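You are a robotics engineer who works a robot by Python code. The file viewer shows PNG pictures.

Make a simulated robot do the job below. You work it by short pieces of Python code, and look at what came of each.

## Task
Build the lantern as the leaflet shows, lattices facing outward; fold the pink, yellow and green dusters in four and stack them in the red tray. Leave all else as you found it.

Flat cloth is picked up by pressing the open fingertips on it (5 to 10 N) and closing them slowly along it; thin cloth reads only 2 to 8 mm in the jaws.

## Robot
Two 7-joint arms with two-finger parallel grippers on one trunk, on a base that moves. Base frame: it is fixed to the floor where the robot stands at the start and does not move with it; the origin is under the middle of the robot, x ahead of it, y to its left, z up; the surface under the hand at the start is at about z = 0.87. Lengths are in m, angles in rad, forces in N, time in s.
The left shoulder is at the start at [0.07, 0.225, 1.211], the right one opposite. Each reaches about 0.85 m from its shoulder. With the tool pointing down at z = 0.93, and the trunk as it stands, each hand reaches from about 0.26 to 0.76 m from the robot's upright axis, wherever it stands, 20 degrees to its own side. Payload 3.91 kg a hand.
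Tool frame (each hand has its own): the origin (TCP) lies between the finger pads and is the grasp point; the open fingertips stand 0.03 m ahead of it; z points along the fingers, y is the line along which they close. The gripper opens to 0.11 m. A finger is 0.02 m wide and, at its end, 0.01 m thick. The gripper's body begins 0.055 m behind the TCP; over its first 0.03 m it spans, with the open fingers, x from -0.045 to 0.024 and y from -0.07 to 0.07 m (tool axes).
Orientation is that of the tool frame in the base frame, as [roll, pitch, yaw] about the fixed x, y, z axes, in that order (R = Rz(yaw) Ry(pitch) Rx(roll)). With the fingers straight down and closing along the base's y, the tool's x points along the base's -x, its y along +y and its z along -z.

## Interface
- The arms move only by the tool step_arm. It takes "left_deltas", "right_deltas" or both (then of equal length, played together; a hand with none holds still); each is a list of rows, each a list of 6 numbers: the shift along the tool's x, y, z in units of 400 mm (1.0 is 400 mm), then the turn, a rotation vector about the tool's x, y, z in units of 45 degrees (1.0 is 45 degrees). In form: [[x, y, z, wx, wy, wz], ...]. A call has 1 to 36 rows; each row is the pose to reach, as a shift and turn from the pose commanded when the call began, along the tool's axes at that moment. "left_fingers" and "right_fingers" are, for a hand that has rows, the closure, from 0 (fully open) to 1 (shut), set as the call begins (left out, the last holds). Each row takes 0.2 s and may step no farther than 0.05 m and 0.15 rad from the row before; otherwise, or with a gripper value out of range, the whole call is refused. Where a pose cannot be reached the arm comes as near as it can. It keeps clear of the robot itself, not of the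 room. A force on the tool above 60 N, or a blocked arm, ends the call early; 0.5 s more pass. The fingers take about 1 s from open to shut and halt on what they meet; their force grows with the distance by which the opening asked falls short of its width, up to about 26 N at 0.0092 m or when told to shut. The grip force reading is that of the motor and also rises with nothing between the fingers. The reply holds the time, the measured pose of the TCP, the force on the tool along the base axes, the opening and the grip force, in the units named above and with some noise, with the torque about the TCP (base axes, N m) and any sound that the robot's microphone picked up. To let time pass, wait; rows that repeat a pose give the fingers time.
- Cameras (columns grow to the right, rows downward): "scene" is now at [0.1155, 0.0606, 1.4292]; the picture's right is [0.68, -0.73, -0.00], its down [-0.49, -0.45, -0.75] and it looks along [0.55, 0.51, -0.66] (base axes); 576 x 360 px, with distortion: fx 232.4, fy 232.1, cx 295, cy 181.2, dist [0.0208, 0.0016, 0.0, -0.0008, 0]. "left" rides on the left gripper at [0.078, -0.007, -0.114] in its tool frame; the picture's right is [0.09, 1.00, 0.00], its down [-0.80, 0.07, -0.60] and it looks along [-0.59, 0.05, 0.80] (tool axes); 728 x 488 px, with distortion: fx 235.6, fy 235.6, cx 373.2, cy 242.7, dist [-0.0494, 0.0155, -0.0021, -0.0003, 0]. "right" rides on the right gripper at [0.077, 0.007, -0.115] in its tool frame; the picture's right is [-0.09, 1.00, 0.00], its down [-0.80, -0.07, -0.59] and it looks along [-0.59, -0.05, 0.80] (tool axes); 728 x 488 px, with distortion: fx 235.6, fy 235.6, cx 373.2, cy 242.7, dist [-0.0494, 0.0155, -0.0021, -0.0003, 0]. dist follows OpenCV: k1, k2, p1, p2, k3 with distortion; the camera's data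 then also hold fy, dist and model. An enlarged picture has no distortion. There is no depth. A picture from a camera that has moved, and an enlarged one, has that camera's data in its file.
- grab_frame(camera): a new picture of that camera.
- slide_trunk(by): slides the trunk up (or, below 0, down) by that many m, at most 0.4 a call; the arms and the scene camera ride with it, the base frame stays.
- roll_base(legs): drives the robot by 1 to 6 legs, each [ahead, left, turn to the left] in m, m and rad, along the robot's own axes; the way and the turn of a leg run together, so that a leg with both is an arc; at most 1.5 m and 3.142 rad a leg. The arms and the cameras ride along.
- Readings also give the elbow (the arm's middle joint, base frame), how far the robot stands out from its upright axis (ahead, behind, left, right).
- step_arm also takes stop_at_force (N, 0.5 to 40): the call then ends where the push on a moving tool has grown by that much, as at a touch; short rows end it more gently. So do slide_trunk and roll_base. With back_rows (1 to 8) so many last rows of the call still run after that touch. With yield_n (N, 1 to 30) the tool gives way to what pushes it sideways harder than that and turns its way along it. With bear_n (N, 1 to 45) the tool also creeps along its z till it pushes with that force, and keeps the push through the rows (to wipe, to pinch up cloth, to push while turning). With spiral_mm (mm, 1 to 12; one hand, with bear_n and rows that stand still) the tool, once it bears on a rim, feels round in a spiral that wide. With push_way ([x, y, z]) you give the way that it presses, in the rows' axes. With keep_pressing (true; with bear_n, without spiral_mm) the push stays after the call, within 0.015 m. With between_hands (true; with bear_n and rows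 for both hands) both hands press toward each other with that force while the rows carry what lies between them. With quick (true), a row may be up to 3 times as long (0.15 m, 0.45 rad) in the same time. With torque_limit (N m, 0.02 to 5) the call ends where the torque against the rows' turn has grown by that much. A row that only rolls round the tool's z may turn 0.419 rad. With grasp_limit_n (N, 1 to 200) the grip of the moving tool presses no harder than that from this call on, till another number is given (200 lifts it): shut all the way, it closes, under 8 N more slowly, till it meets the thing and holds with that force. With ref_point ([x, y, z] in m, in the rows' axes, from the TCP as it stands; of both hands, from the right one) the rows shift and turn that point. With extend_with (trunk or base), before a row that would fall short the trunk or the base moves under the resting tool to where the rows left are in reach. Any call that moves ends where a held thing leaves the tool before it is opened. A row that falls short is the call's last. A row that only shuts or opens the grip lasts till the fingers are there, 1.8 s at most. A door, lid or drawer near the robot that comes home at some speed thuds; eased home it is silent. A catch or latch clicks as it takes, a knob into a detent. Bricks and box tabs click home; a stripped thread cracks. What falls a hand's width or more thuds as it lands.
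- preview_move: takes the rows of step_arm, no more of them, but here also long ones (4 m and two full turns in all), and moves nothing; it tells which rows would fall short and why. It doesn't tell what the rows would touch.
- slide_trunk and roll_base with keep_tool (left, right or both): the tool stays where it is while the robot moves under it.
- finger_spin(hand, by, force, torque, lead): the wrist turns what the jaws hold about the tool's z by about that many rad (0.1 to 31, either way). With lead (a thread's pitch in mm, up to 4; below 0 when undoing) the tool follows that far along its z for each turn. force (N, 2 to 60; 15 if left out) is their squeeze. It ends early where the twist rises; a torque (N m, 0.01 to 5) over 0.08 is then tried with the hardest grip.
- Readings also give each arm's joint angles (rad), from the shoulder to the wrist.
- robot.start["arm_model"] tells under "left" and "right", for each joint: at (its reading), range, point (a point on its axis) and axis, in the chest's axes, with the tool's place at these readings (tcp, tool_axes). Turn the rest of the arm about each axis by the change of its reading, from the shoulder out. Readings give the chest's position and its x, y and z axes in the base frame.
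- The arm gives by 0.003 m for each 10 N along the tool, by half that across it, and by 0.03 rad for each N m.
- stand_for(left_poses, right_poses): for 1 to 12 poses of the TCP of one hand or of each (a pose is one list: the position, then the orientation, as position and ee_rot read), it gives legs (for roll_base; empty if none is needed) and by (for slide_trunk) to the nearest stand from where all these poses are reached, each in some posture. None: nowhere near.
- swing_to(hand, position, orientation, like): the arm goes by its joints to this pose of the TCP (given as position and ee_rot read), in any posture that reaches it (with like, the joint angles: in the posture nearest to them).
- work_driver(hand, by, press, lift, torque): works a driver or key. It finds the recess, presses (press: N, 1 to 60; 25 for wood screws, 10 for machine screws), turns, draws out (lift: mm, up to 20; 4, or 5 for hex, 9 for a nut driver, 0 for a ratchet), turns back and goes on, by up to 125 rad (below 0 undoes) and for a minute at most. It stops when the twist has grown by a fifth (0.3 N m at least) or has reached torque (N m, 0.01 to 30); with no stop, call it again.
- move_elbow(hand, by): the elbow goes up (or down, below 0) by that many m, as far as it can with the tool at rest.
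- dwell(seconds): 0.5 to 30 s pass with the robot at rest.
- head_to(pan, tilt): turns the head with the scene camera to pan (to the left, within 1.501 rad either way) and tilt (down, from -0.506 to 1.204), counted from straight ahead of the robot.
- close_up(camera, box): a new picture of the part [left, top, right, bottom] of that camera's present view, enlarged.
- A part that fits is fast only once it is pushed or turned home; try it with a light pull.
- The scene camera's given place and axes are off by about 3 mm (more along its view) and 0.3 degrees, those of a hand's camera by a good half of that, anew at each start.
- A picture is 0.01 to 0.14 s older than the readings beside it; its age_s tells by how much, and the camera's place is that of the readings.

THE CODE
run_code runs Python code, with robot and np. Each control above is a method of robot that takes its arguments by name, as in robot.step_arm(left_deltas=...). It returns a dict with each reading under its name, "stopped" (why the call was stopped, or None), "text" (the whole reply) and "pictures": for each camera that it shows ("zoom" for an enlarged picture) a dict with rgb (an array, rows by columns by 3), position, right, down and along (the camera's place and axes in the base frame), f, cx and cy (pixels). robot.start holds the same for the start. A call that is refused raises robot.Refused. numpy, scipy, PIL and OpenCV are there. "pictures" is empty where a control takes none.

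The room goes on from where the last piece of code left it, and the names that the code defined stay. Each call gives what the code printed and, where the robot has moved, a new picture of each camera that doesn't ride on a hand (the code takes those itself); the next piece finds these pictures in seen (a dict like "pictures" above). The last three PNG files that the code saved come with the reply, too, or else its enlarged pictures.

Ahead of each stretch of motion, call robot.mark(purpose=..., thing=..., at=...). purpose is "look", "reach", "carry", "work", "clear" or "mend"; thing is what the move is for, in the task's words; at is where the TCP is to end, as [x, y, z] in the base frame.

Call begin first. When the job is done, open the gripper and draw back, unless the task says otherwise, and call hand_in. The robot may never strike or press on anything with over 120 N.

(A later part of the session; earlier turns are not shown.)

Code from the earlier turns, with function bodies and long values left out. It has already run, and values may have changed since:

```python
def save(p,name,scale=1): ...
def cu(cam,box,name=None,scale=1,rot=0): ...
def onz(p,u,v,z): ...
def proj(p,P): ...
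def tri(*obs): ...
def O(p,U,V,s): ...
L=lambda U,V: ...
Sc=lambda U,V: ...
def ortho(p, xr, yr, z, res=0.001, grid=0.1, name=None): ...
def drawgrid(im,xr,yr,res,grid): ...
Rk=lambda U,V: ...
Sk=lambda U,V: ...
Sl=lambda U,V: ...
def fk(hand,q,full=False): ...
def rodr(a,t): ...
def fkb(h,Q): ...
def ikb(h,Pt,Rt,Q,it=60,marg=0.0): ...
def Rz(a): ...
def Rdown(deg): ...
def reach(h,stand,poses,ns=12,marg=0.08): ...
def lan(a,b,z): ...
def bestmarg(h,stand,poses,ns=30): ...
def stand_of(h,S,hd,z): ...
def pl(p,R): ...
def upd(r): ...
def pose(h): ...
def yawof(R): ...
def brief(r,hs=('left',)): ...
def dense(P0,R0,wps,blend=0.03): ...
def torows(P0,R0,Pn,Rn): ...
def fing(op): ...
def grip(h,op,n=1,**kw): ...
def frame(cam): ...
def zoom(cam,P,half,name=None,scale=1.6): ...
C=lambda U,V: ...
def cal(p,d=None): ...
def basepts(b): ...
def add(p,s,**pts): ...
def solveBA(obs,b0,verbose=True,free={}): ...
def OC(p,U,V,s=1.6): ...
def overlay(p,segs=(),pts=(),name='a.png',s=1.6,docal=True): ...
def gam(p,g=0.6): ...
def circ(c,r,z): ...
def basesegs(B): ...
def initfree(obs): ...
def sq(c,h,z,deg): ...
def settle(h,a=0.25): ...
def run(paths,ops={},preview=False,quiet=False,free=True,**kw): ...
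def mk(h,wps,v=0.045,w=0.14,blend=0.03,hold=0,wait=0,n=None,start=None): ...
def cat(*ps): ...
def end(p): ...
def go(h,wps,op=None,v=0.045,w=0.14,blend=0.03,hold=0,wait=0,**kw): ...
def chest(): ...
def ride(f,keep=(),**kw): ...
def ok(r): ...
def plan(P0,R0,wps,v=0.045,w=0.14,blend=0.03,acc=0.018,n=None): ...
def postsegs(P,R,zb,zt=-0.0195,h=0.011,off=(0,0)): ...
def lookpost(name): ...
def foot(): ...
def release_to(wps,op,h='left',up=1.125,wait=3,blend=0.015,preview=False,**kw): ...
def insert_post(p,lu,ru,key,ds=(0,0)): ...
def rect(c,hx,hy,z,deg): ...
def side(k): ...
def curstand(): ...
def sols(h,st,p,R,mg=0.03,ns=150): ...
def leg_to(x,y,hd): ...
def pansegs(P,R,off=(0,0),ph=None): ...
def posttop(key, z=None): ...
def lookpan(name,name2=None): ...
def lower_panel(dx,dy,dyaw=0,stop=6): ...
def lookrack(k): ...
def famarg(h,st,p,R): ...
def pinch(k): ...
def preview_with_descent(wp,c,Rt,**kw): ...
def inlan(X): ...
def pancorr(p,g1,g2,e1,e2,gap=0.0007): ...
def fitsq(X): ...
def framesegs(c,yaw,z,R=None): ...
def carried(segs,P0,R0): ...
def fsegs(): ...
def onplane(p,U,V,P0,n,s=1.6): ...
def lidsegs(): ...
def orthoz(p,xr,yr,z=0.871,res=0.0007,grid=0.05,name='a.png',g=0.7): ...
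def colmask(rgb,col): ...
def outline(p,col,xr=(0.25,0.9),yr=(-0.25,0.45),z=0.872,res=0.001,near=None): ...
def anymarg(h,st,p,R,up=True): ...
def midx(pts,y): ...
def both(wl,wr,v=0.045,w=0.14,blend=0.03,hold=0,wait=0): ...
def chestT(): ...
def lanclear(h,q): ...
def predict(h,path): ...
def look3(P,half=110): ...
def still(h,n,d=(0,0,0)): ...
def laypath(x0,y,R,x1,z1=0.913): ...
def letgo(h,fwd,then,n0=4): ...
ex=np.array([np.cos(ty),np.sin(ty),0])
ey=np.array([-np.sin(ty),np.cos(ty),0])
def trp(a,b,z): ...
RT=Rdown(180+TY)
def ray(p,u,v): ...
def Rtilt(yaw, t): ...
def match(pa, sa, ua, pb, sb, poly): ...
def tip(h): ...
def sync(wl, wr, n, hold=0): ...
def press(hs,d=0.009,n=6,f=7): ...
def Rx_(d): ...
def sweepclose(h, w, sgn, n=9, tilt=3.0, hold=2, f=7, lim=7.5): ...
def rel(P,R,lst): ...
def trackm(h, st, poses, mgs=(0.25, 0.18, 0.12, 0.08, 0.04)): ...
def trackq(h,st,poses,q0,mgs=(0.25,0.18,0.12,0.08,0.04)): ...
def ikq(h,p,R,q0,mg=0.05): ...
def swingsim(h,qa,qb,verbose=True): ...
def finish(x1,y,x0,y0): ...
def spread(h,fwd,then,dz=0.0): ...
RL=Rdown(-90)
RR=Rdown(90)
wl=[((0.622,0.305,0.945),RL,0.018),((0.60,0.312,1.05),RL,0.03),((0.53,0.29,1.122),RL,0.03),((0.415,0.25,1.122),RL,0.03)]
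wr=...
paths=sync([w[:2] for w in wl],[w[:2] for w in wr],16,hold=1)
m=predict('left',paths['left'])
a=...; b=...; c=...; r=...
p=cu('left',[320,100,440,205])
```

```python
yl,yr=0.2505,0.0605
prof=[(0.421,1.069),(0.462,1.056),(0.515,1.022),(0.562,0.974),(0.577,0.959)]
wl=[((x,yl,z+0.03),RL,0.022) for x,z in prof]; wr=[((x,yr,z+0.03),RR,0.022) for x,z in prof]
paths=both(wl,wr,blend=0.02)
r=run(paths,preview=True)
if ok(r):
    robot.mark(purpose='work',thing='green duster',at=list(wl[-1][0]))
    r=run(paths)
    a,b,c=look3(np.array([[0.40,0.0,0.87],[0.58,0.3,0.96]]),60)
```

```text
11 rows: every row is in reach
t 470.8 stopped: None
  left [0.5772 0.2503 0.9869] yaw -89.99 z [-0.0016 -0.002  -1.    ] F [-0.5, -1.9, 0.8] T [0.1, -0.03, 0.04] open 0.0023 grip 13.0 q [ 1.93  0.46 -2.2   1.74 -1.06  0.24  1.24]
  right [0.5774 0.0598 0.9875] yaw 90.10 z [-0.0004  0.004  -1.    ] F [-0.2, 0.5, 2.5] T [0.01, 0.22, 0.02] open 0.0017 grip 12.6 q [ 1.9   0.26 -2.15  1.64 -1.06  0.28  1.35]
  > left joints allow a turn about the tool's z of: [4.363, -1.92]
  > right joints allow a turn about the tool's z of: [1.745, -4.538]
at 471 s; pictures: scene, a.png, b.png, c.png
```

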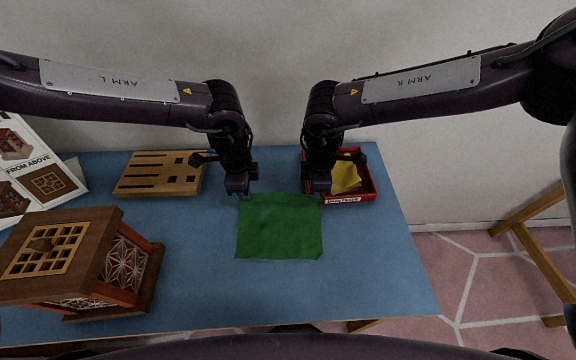

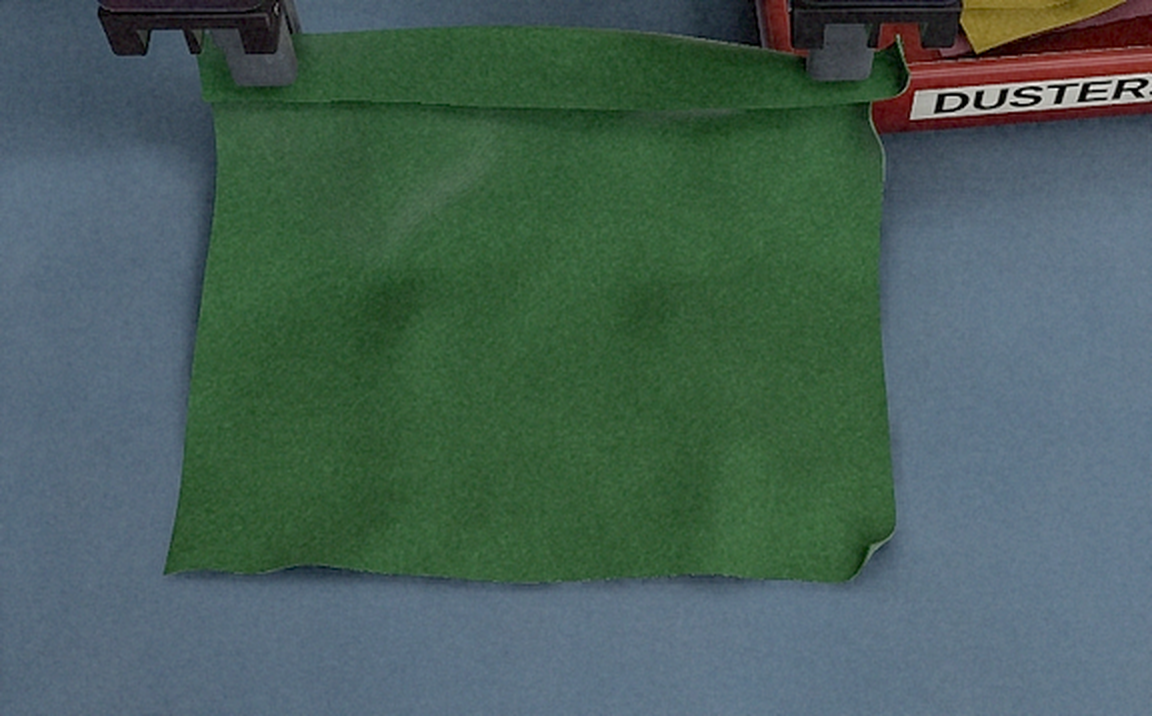

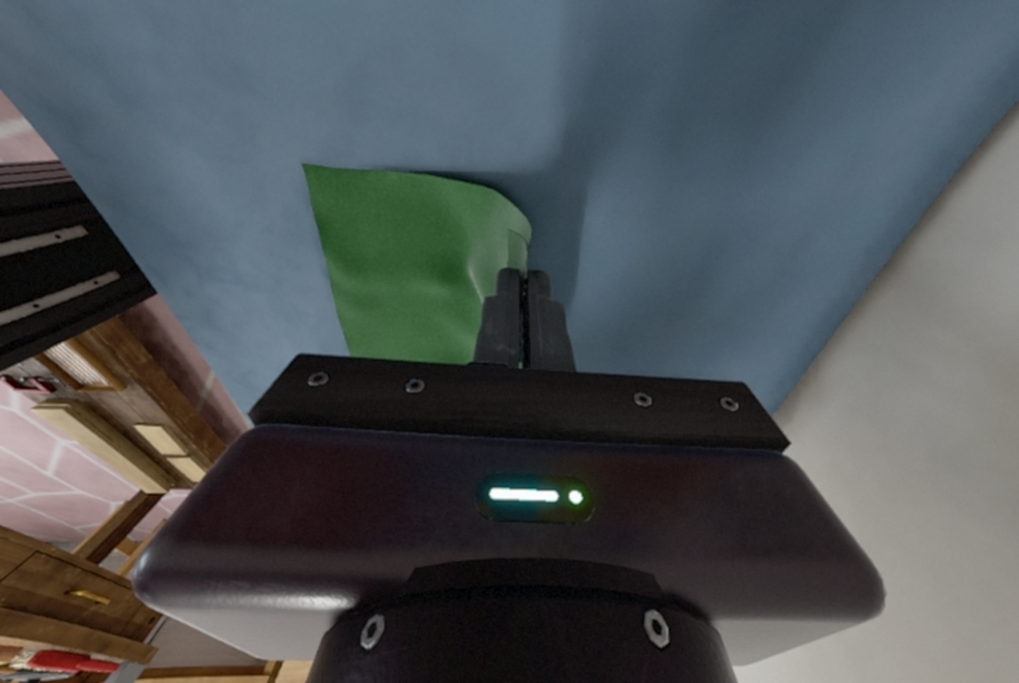

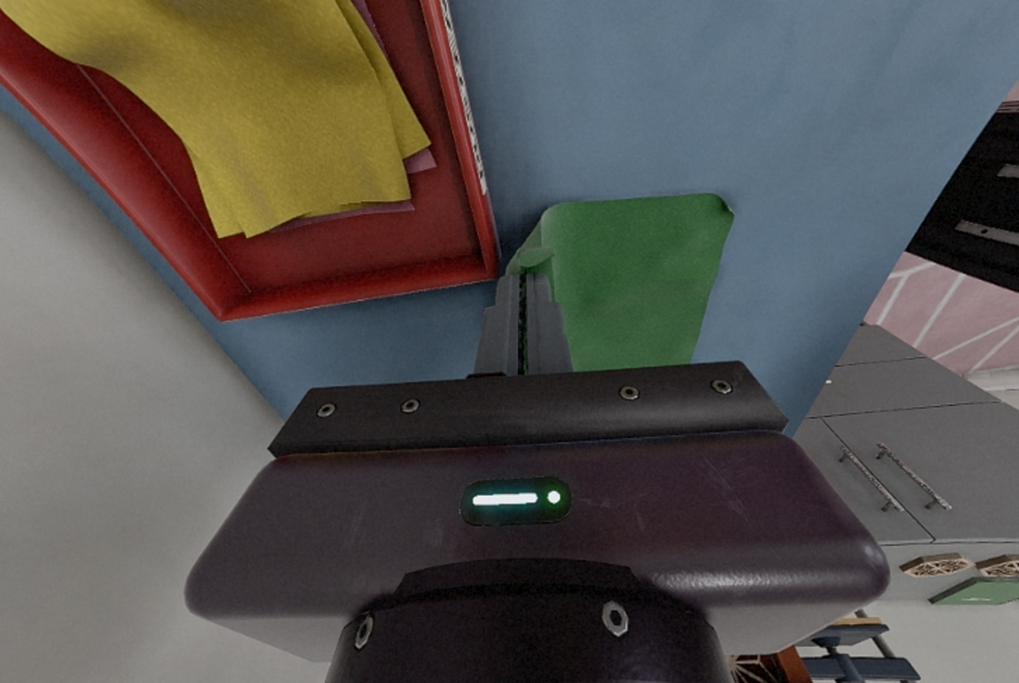

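```python
EL=onz(*OC(b,302,163,1.4),0.872); e1=onz(*OC(a,895,525,2),0.872); e2=onz(*OC(a,830,580,2),0.872); ER=np.array([e2[0],e1[1],0.872])
print(EL,onz(*OC(a,163,574,2),0.872),e1,e2,onz(*OC(a,530,582,2),0.872),onz(*OC(a,885,400,2),0.872),onz(*OC(a,190,400,2),0.872))
yl1=EL[1]-0.027; yr1=yl1-0.19; print(yl1,yr1,'right margin',yr1-ER[1])
xl,xr_=EL[0]+0.040,ER[0]+0.041
wl=[(p_,RL,v) for p_,v in zip(finish(xl,yl1,0.577,yl),(0.02,0.02,0.018,0.012,0.008))]
wr=[(p_,RR,v) for p_,v in zip(finish(xr_,yr1,0.577,yr),(0.02,0.02,0.018,0.012,0.008))]
paths=both(wl,wr,blend=0.01); print(wl[-1][0],wr[-1][0])
r=run(paths,preview=True)
```

```text
[0.4354 0.2824 0.872 ] [0.4324 0.2816 0.872 ] [0.4463 0.0438 0.872 ] [0.4285 0.0663 0.872 ] [0.4287 0.1629 0.872 ] [0.4897 0.0437 0.872 ] [0.492  0.2812 0.872 ]
0.25536348963805194 0.06536348963805194 right margin 0.021519959331035343
[0.4754 0.2554 0.9045] [0.4695 0.0654 0.9045]
10 rows: every row is in reach
at 471 s; pictures: scene
```

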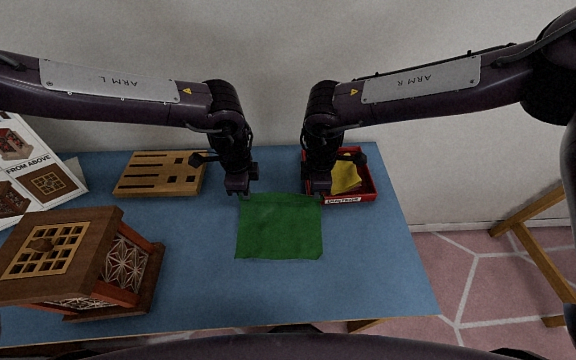

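```python
wl=[(p_,RL,v) for p_,v in zip(finish(0.474,0.258,0.577,yl),(0.02,0.02,0.018,0.012,0.008))]
wr=[(p_,RR,v) for p_,v in zip(finish(0.471,0.068,0.577,yr),(0.02,0.02,0.018,0.012,0.008))]
paths=both(wl,wr,blend=0.01)
robot.mark(purpose='work',thing='green duster',at=list(wl[-1][0]))
r=run(paths)
a,b,c=look3(np.array([[0.40,0.0,0.87],[0.58,0.3,0.9]]),60)
```

```text
t 473.2 stopped: None
  left [0.4741 0.2584 0.9027] yaw -89.99 z [ 0.0004  0.     -1.    ] F [1.4, -0.1, 1.1] T [-0.01, 0.14, 0.14] open 0.0023 grip 12.4 q [ 1.68  0.6  -2.17  1.99 -1.04 -0.13  1.34]
  right [0.4712 0.0682 0.9029] yaw 90.10 z [-0.0004  0.004  -1.    ] F [0.6, -0.4, -0.4] T [0.06, 0.16, 0.04] open 0.0017 grip 13.1 q [ 1.73  0.26 -2.19  1.89 -0.97 -0.03  1.56]
  > left joints allow a turn about the tool's z of: [4.363, -1.745]
  > right joints allow a turn about the tool's z of: [1.571, -4.712]
at 473 s; pictures: scene, a.png, b.png, c.png
```

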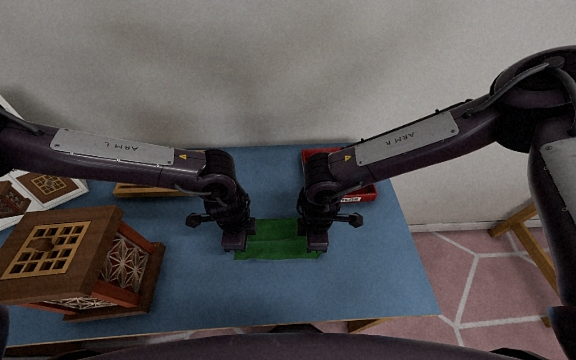

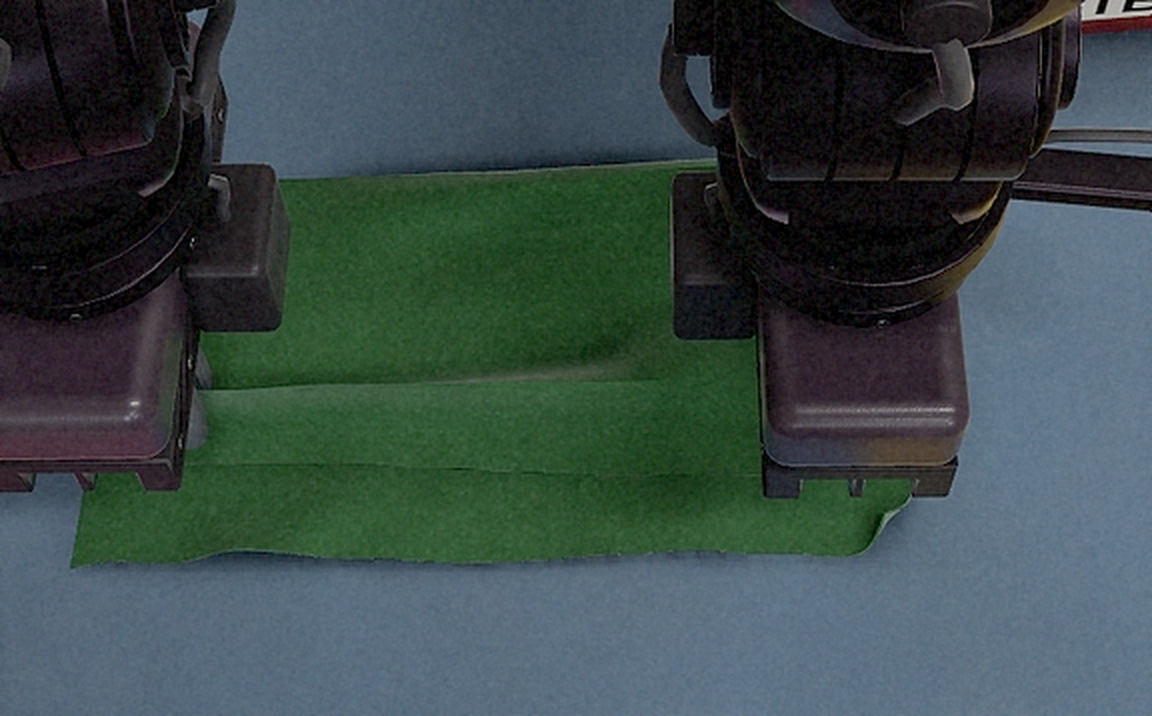

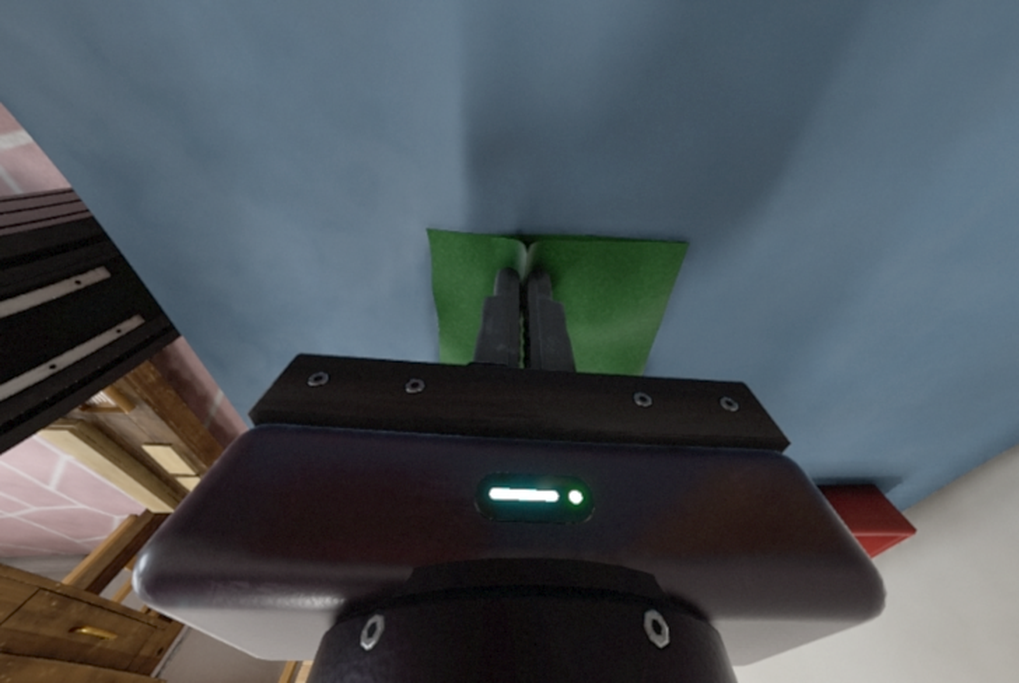

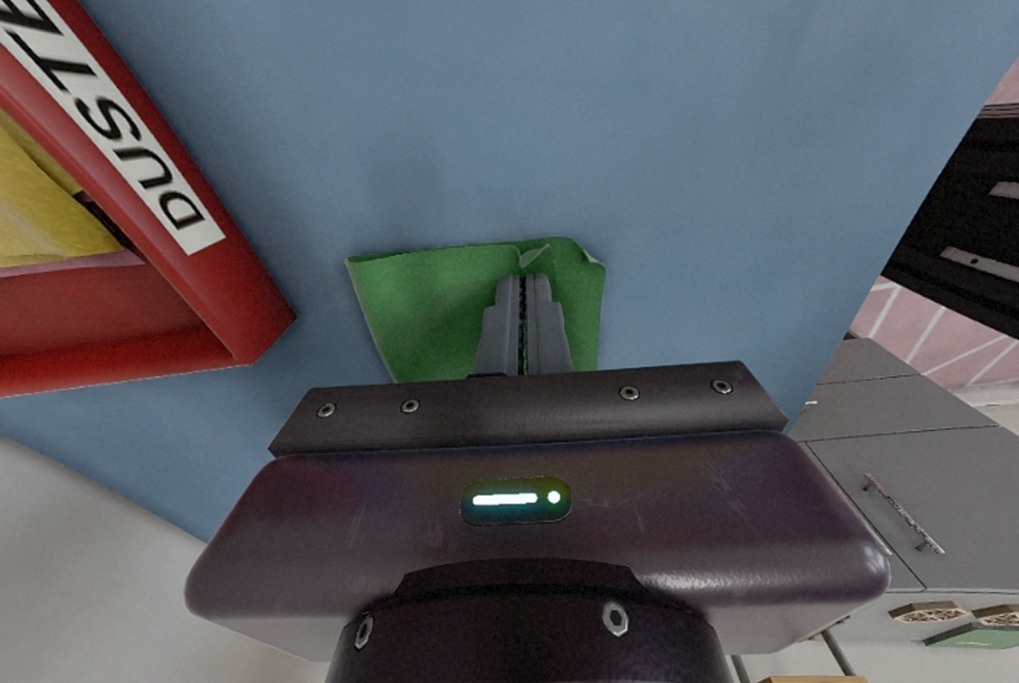

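```python
paths={'left':spread('left',(-0.011,0,0),[((0.50,0.36,1.12),Rdown(-90))],dz=-0.0008),
       'right':spread('right',(-0.011,0,0),[((0.475,0.11,0.975),Rdown(140)),((0.49,0.163,0.97),Rdown(180))],dz=-0.001)}
r=run(paths,preview=True); m=predict('left',paths['left'])
if ok(r) and m>0.03:
    robot.mark(purpose='clear',thing='green duster',at=[0.50,0.36,1.12])
    r=run(paths,{'left':0.04,'right':0.04},grasp_limit_n=200)
    a,b,c=look3(np.array([[0.40,0.0,0.87],[0.58,0.3,0.9]]),60)
    _=orthoz(c,(0.39,0.61),(0.0,0.33),z=0.875,res=0.0003,name='c.png',g=0.6)
```

```text
20 rows: every row is in reach
left predicted q [ 2.28  0.97 -2.1   2.11 -1.44  0.36  1.06] lantern clearance [0.146 0.124 0.153 0.117 0.114 0.08  0.082]
t 477.8 stopped: None
  left [0.5    0.3605 1.1186] yaw -89.99 z [ 0.0004  0.002  -1.    ] F [-1.0, -0.5, 0.6] T [0.19, -0.17, 0.05] open 0.0403 grip 0.1 q [ 2.37  0.93 -2.21  2.13 -1.37  0.39  1.1 ]
  right [0.4898 0.1631 0.9691] yaw 179.89 z [-0.     -0.0004 -1.    ] F [-0.5, -2.1, 0.8] T [0.18, 0.07, 0.04] open 0.0397 grip 0.1 q [ 1.99 -0.08 -2.21  1.75 -0.84  0.3   0.22]
  > left joints allow a turn about the tool's z of: [4.014, -1.92]
  > right joints allow a turn about the tool's z of: [2.967, -1.745]
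at 478 s; pictures: scene, a.png, b.png, c.png
```

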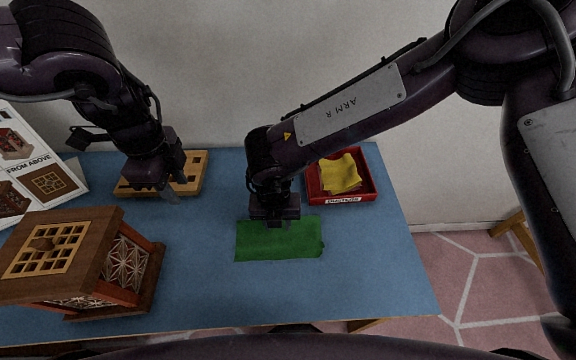

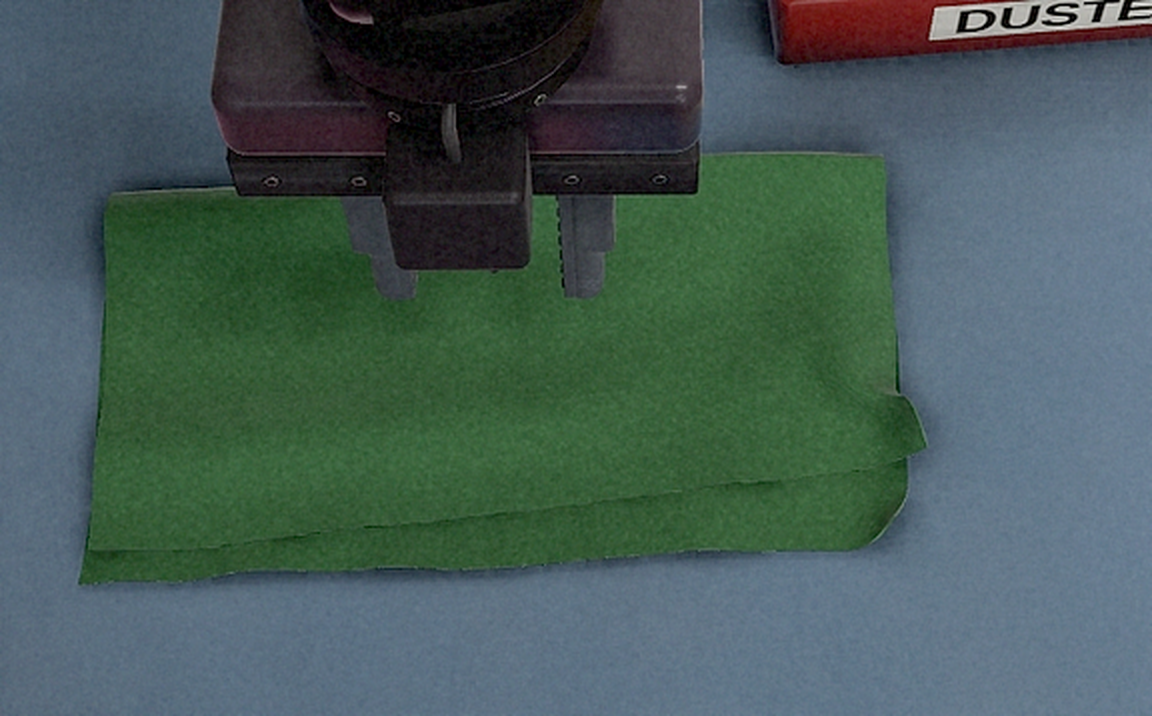

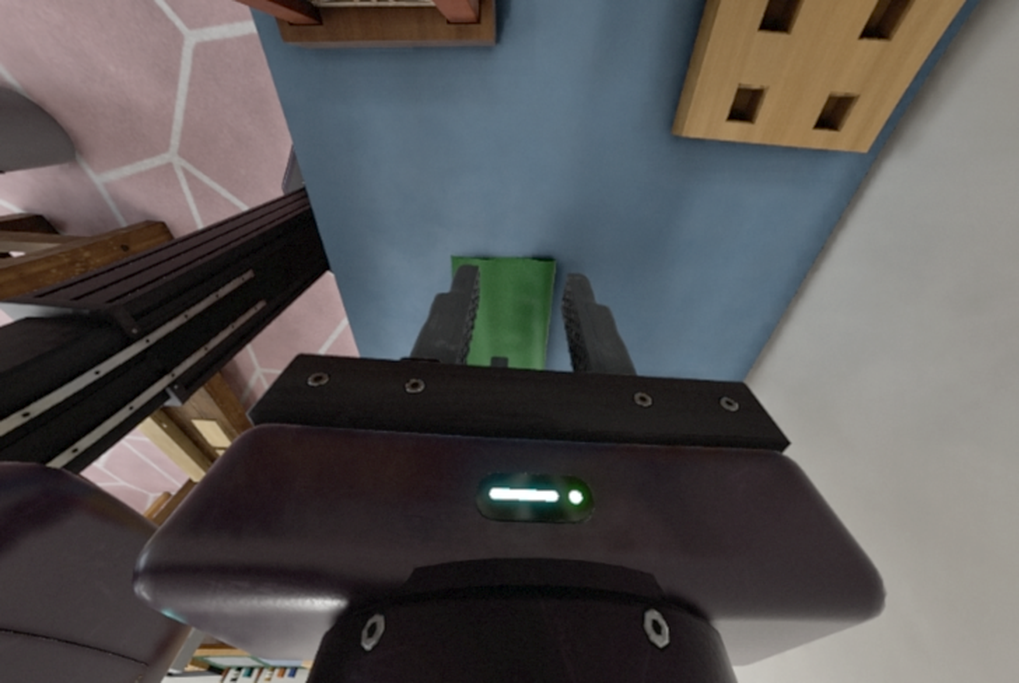

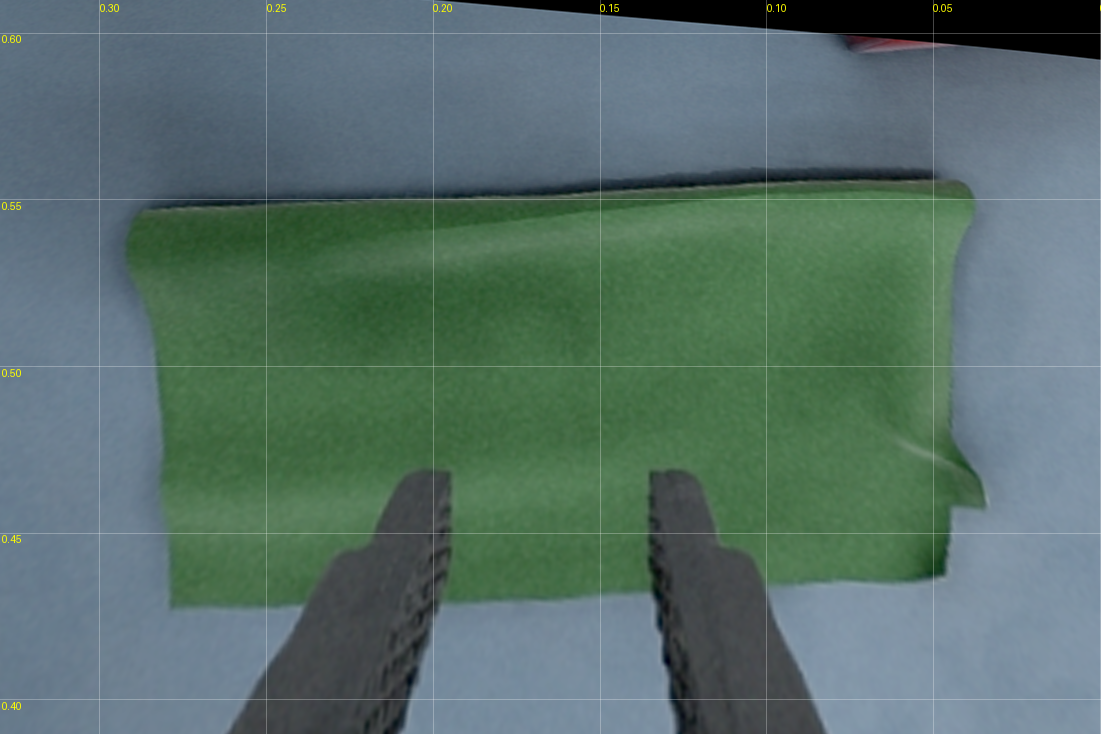

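```python
RR=Rdown(181.5)
robot.mark(purpose='reach',thing='green duster',at=[0.494,0.163,0.902])
r=go('right',[((0.494,0.163,0.913),RR,0.015)],op=0.072)
press(['right'],f=9)
r=run({'right':still('right',15)},{'right':0.0},bear_n=9,grasp_limit_n=7.5)
a=zoom('scene',np.array([[0.40,0.0,0.87],[0.58,0.3,0.9]]),60); save(gam(a,0.6),'a.png',2)
c=cu('right',[200,60,550,295]); save(gam(c,0.6),'c.png',1.4)
```

```text
t 479.7 stopped: None
  right [0.4946 0.1631 0.9121] yaw -178.62 z [ 0.0021 -0.0035 -1.    ] F [-0.1, -1.5, -0.5] T [0.12, 0.11, 0.03] open 0.0716 grip 0.0 q [ 1.81 -0.1  -2.25  1.63 -0.86  0.19  0.12]
  > right joints allow a turn about the tool's z of: [3.142, -1.745]
t 481.1 stopped: None
  right [0.4948 0.1634 0.9016] yaw -178.62 z [ 0.005  -0.0003 -1.    ] F [0.8, -0.9, 6.4] T [0.01, 0.05, -0.01] open 0.0716 grip 0.1 q [ 1.78 -0.11 -2.26  1.61 -0.85  0.18  0.11]
  > right joints allow a turn about the tool's z of: [3.142, -1.571]
t 481.9 stopped: None
  right [0.4949 0.1634 0.9015] yaw -178.62 z [ 0.005  -0.0003 -1.    ] F [0.4, -1.1, 9.8] T [0.0, 0.08, -0.01] open 0.0716 grip 0.1 q [ 1.78 -0.11 -2.26  1.61 -0.85  0.18  0.11]
  > right joints allow a turn about the tool's z of: [3.142, -1.571]
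t 489.9 stopped: None
  right [0.495  0.1621 0.9016] yaw -178.80 z [ 0.003  -0.0015 -1.    ] F [-2.0, -2.4, 8.2] T [0.13, -0.3, 0.02] open 0.0029 grip 11.5 q [ 1.78 -0.1  -2.26  1.61 -0.86  0.18  0.11]
  > right joints allow a turn about the tool's z of: [3.142, -1.571]
at 490 s; pictures: scene, a.png, c.png
```

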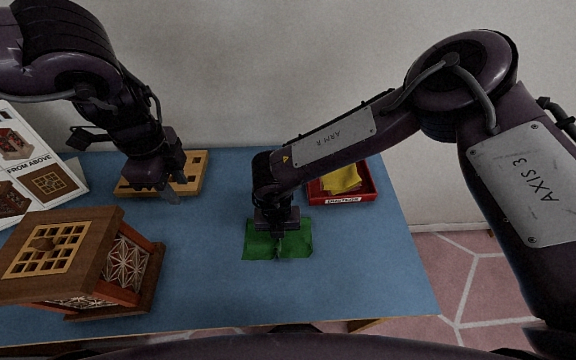

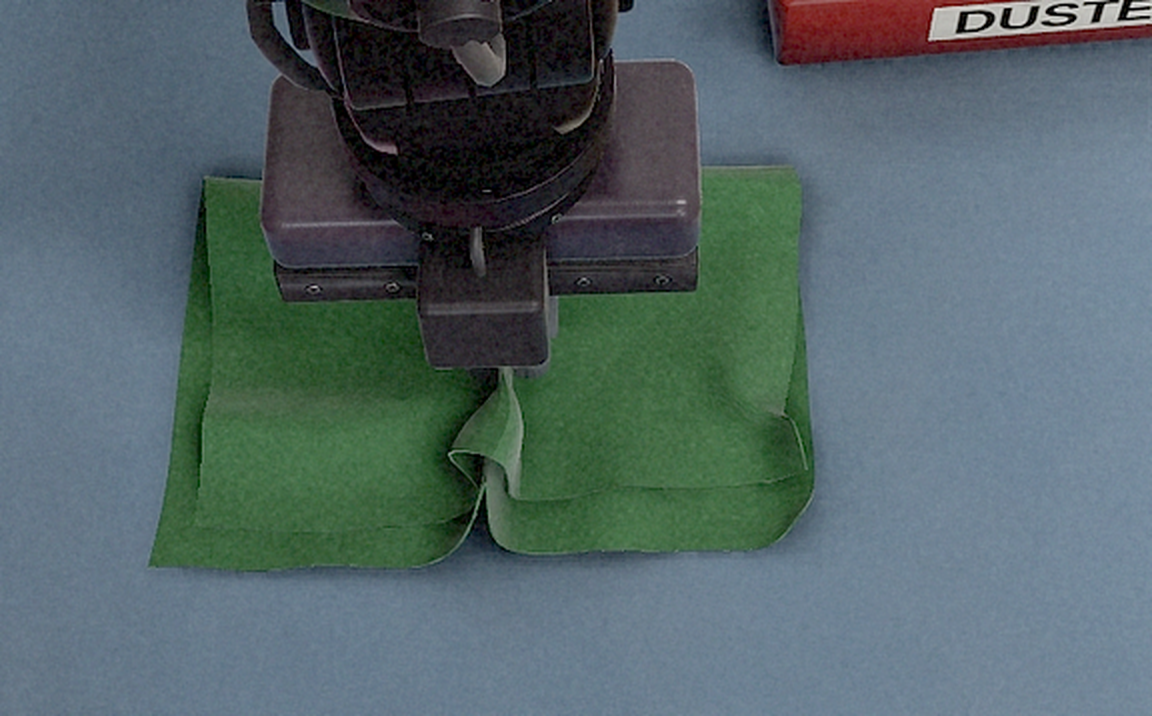

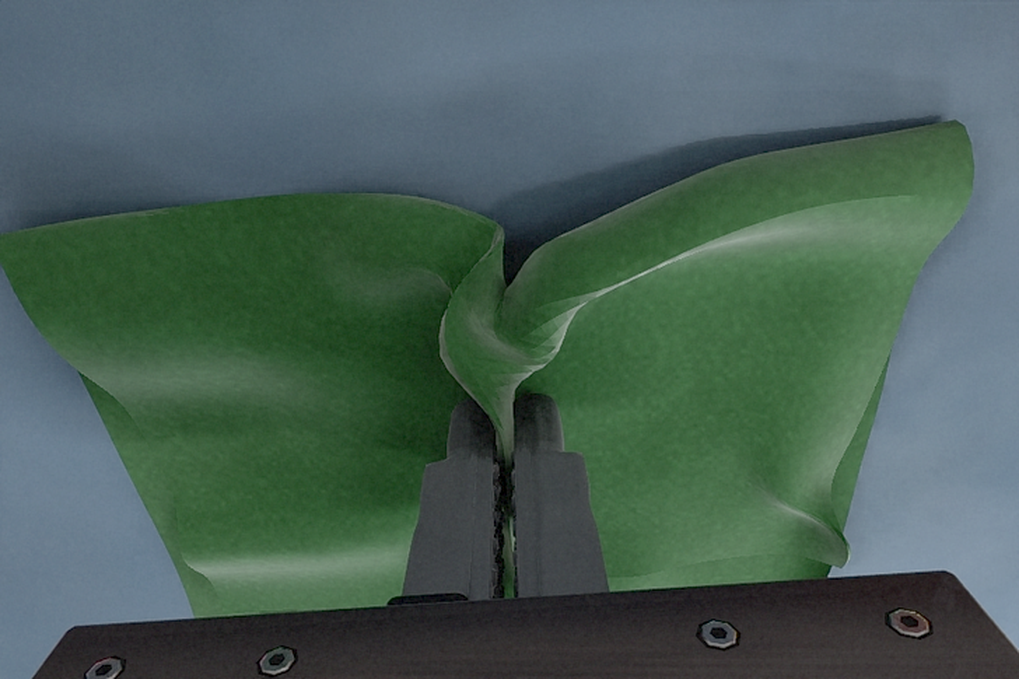

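```python
wps=[((0.495,0.1625,0.95),RR,0.018),((0.502,0.162,1.03),RR,0.02),((0.58,0.155,1.06),Rdown(183),0.03),(trp(0,0.172,1.055),RT,0.025)]
r=go('right',wps,preview=True)
if ok(r):
    robot.mark(purpose='carry',thing='green duster',at=list(trp(0,0.172,1.055)))
    r=go('right',wps,op=0.0,grasp_limit_n=14)
    a=zoom('scene',np.array([[0.68,0.05,0.9],[0.7,0.26,1.05]]),40); save(gam(a,0.6),'a.png',2)
    c=frame('right'); save(gam(c,0.6),'c.png',1.4)
```

```text
15 rows: every row is in reach
t 494.1 stopped: None
  right [0.6916 0.1511 1.0514] yaw -175.59 z [-0.0001  0.0016 -1.    ] F [0.0, -1.3, -1.1] T [0.03, 0.14, -0.06] open 0.0026 grip 13.6 q [ 1.9  -0.26 -2.35  0.83 -1.08  0.8  -0.48]
  > right joints allow a turn about the tool's z of: [3.84, -2.793]
at 495 s; pictures: scene, a.png, c.png
```

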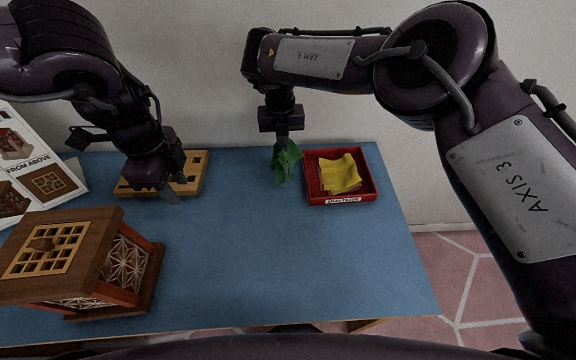

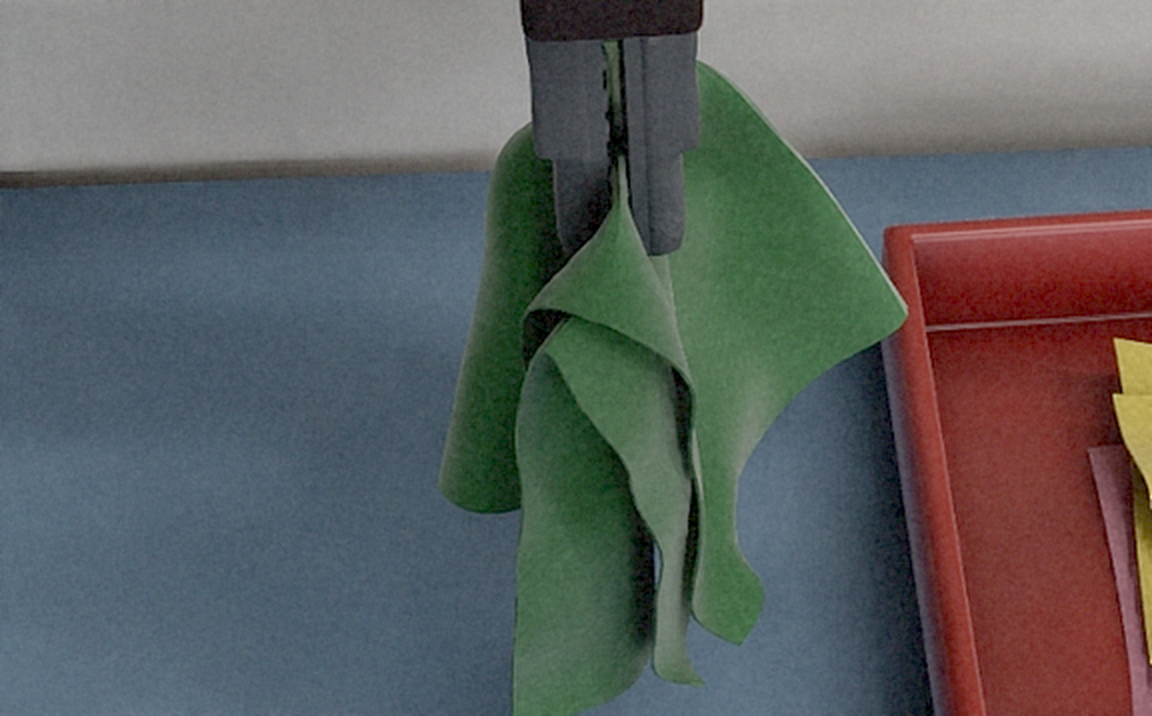

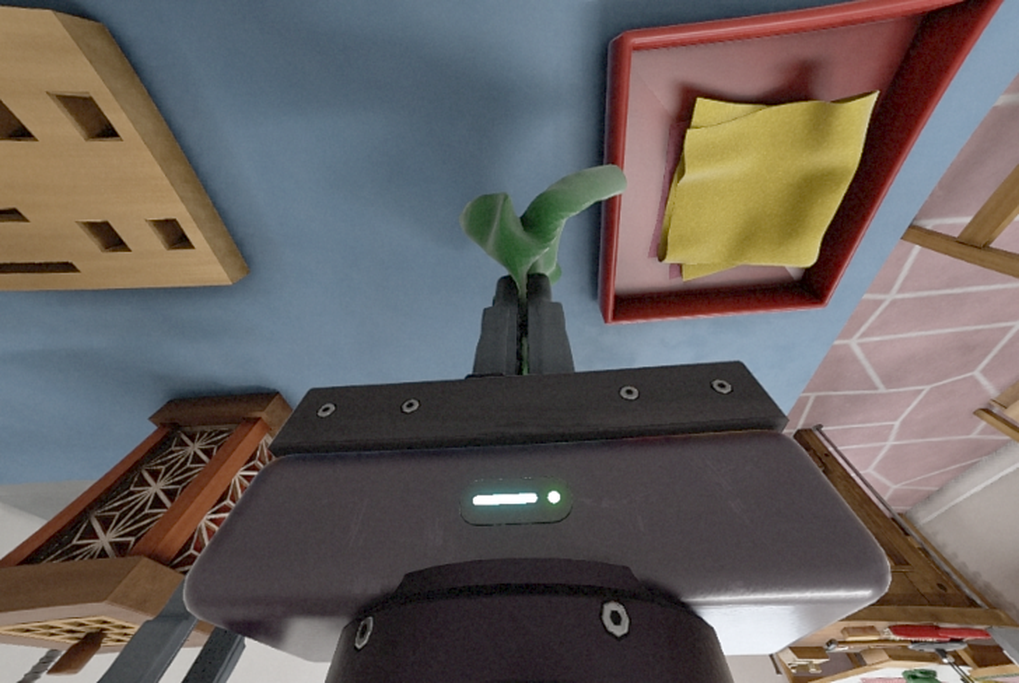

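```python
print('R lobe',tri(OC(a,907,312,2),OC(c,626,182,1.4)))
print('L lobe',tri(OC(a,441,490,2),OC(c,460,220,1.4)))
print('R tip',tri(OC(a,765,595,2),OC(c,562,272,1.4)))
p=zoom('scene',np.array([[0.68,0.08,0.88],[0.7,0.22,1.0]]),40); save(gam(p,0.6),'a.png',2)
p=cu('right',[290,80,490,214]); save(gam(p,0.55),'c.png',1.4)
```

```text
R lobe (array([0.7288, 0.0896, 0.953 ]), [0.0010344427595425586, 0.001034442759542523])
L lobe (array([0.6992, 0.1975, 0.9255]), [0.0004781722628635934, 0.0004781722628635613])
R tip (array([0.6613, 0.1226, 0.934 ]), [0.0008918509977385452, 0.0008918509977385819])
at 495 s; pictures: a.png, c.png
```

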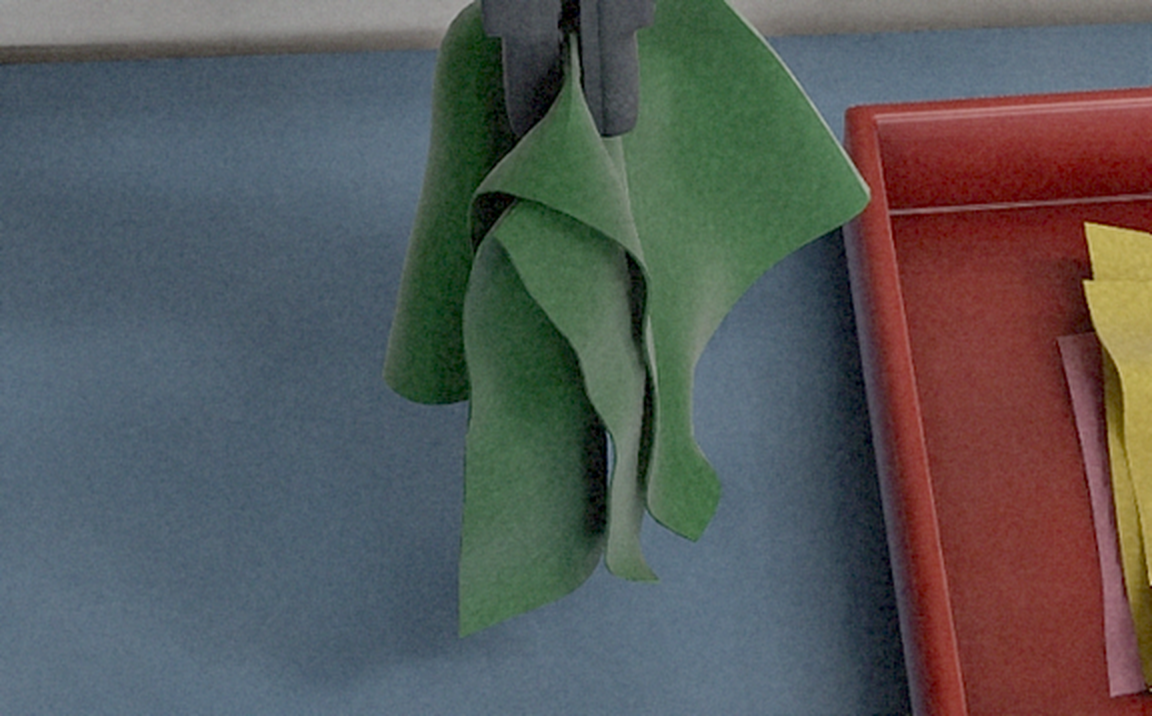

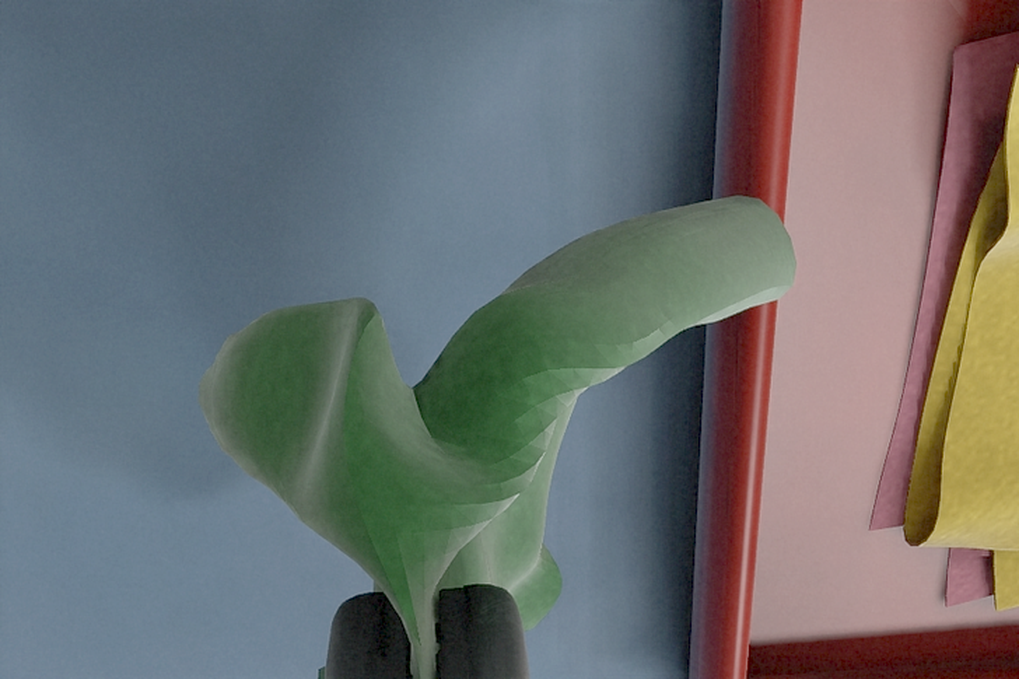

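```python
wps=[(trp(0,0.188,1.025),RT,0.018),(trp(0,0.18,1.0),RT,0.015),(trp(0,0.125,0.995),RT,0.016),(trp(0,0.07,0.983),RT,0.018),(trp(0,0.01,0.964),RT,0.018),(trp(0,-0.027,0.947),RT,0.015),(trp(0,-0.033,0.943),RT,0.01)]
r=go('right',wps,preview=True,blend=0.012)
if ok(r):
    robot.mark(purpose='work',thing='green duster',at=list(trp(0,-0.033,0.943)))
    r=go('right',wps,blend=0.012)
    a=zoom('scene',np.array([[0.62,-0.10,0.87],[0.8,0.09,0.92]]),36); save(gam(a,0.6),'a.png',2)
    c=frame('right'); save(gam(c,0.6),'c.png',1.4)
```

```text
18 rows: every row is in reach
t 499.3 stopped: None
  right [ 0.7064 -0.0531  0.9415] yaw -175.82 z [-0.      0.0004 -1.    ] F [-0.3, -1.7, 1.0] T [0.06, -0.04, -0.03] open 0.0026 grip 13.0 q [ 1.68  0.25 -2.22  0.99 -1.08  0.41 -0.84]
  > right joints allow a turn about the tool's z of: [4.189, -2.443]
at 499 s; pictures: scene, a.png, c.png
```

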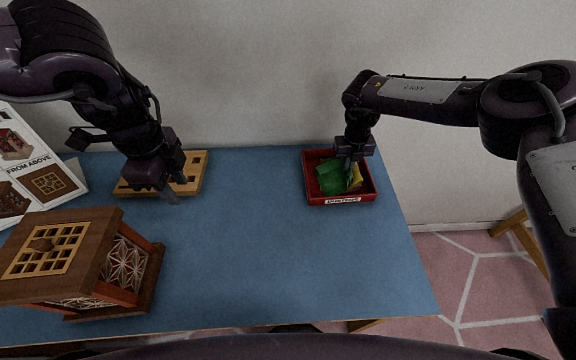

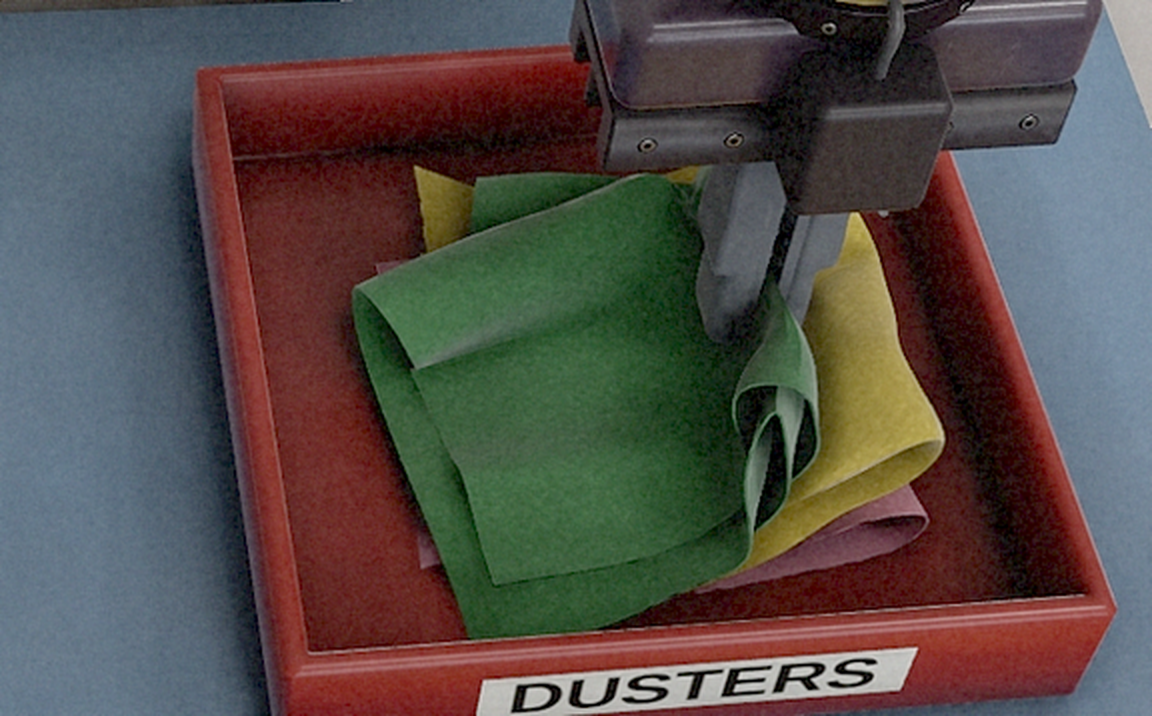

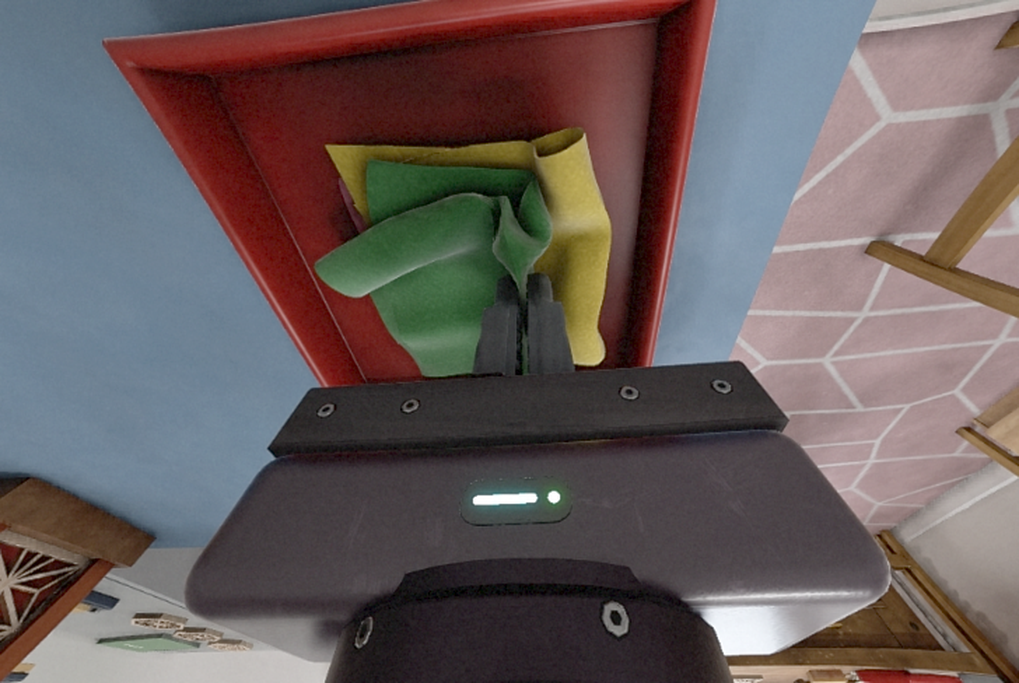

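```python
pth=letgo('right',-0.028*ey+0.004*ex+[0,0,0.007],[(trp(-0.015,-0.045,1.05),RT,0.035)])
robot.mark(purpose='clear',thing='green duster',at=list(trp(-0.015,-0.045,1.05)))
r=run({'right':pth},{'right':0.03},grasp_limit_n=200)
a=zoom('scene',np.array([[0.62,-0.10,0.87],[0.8,0.09,0.92]]),36); save(gam(a,0.6),'a.png',2)
c=frame('right'); save(gam(c,0.6),'b.png',1.4)
_=orthoz(c,(0.58,0.83),(-0.145,0.105),z=0.905,res=0.0003,name='c.png',g=0.6)
```

```text
t 501.8 stopped: None
  right [ 0.6923 -0.0658  1.0487] yaw -175.82 z [-0.002   0.0003 -1.    ] F [-1.1, -0.1, 0.0] T [0.05, -0.09, 0.02] open 0.0296 grip 0.0 q [ 1.9   0.36 -2.14  1.18 -1.26  0.45 -0.85]
  > right joints allow a turn about the tool's z of: [3.84, -2.443]
at 502 s; pictures: scene, a.png, b.png, c.png
```

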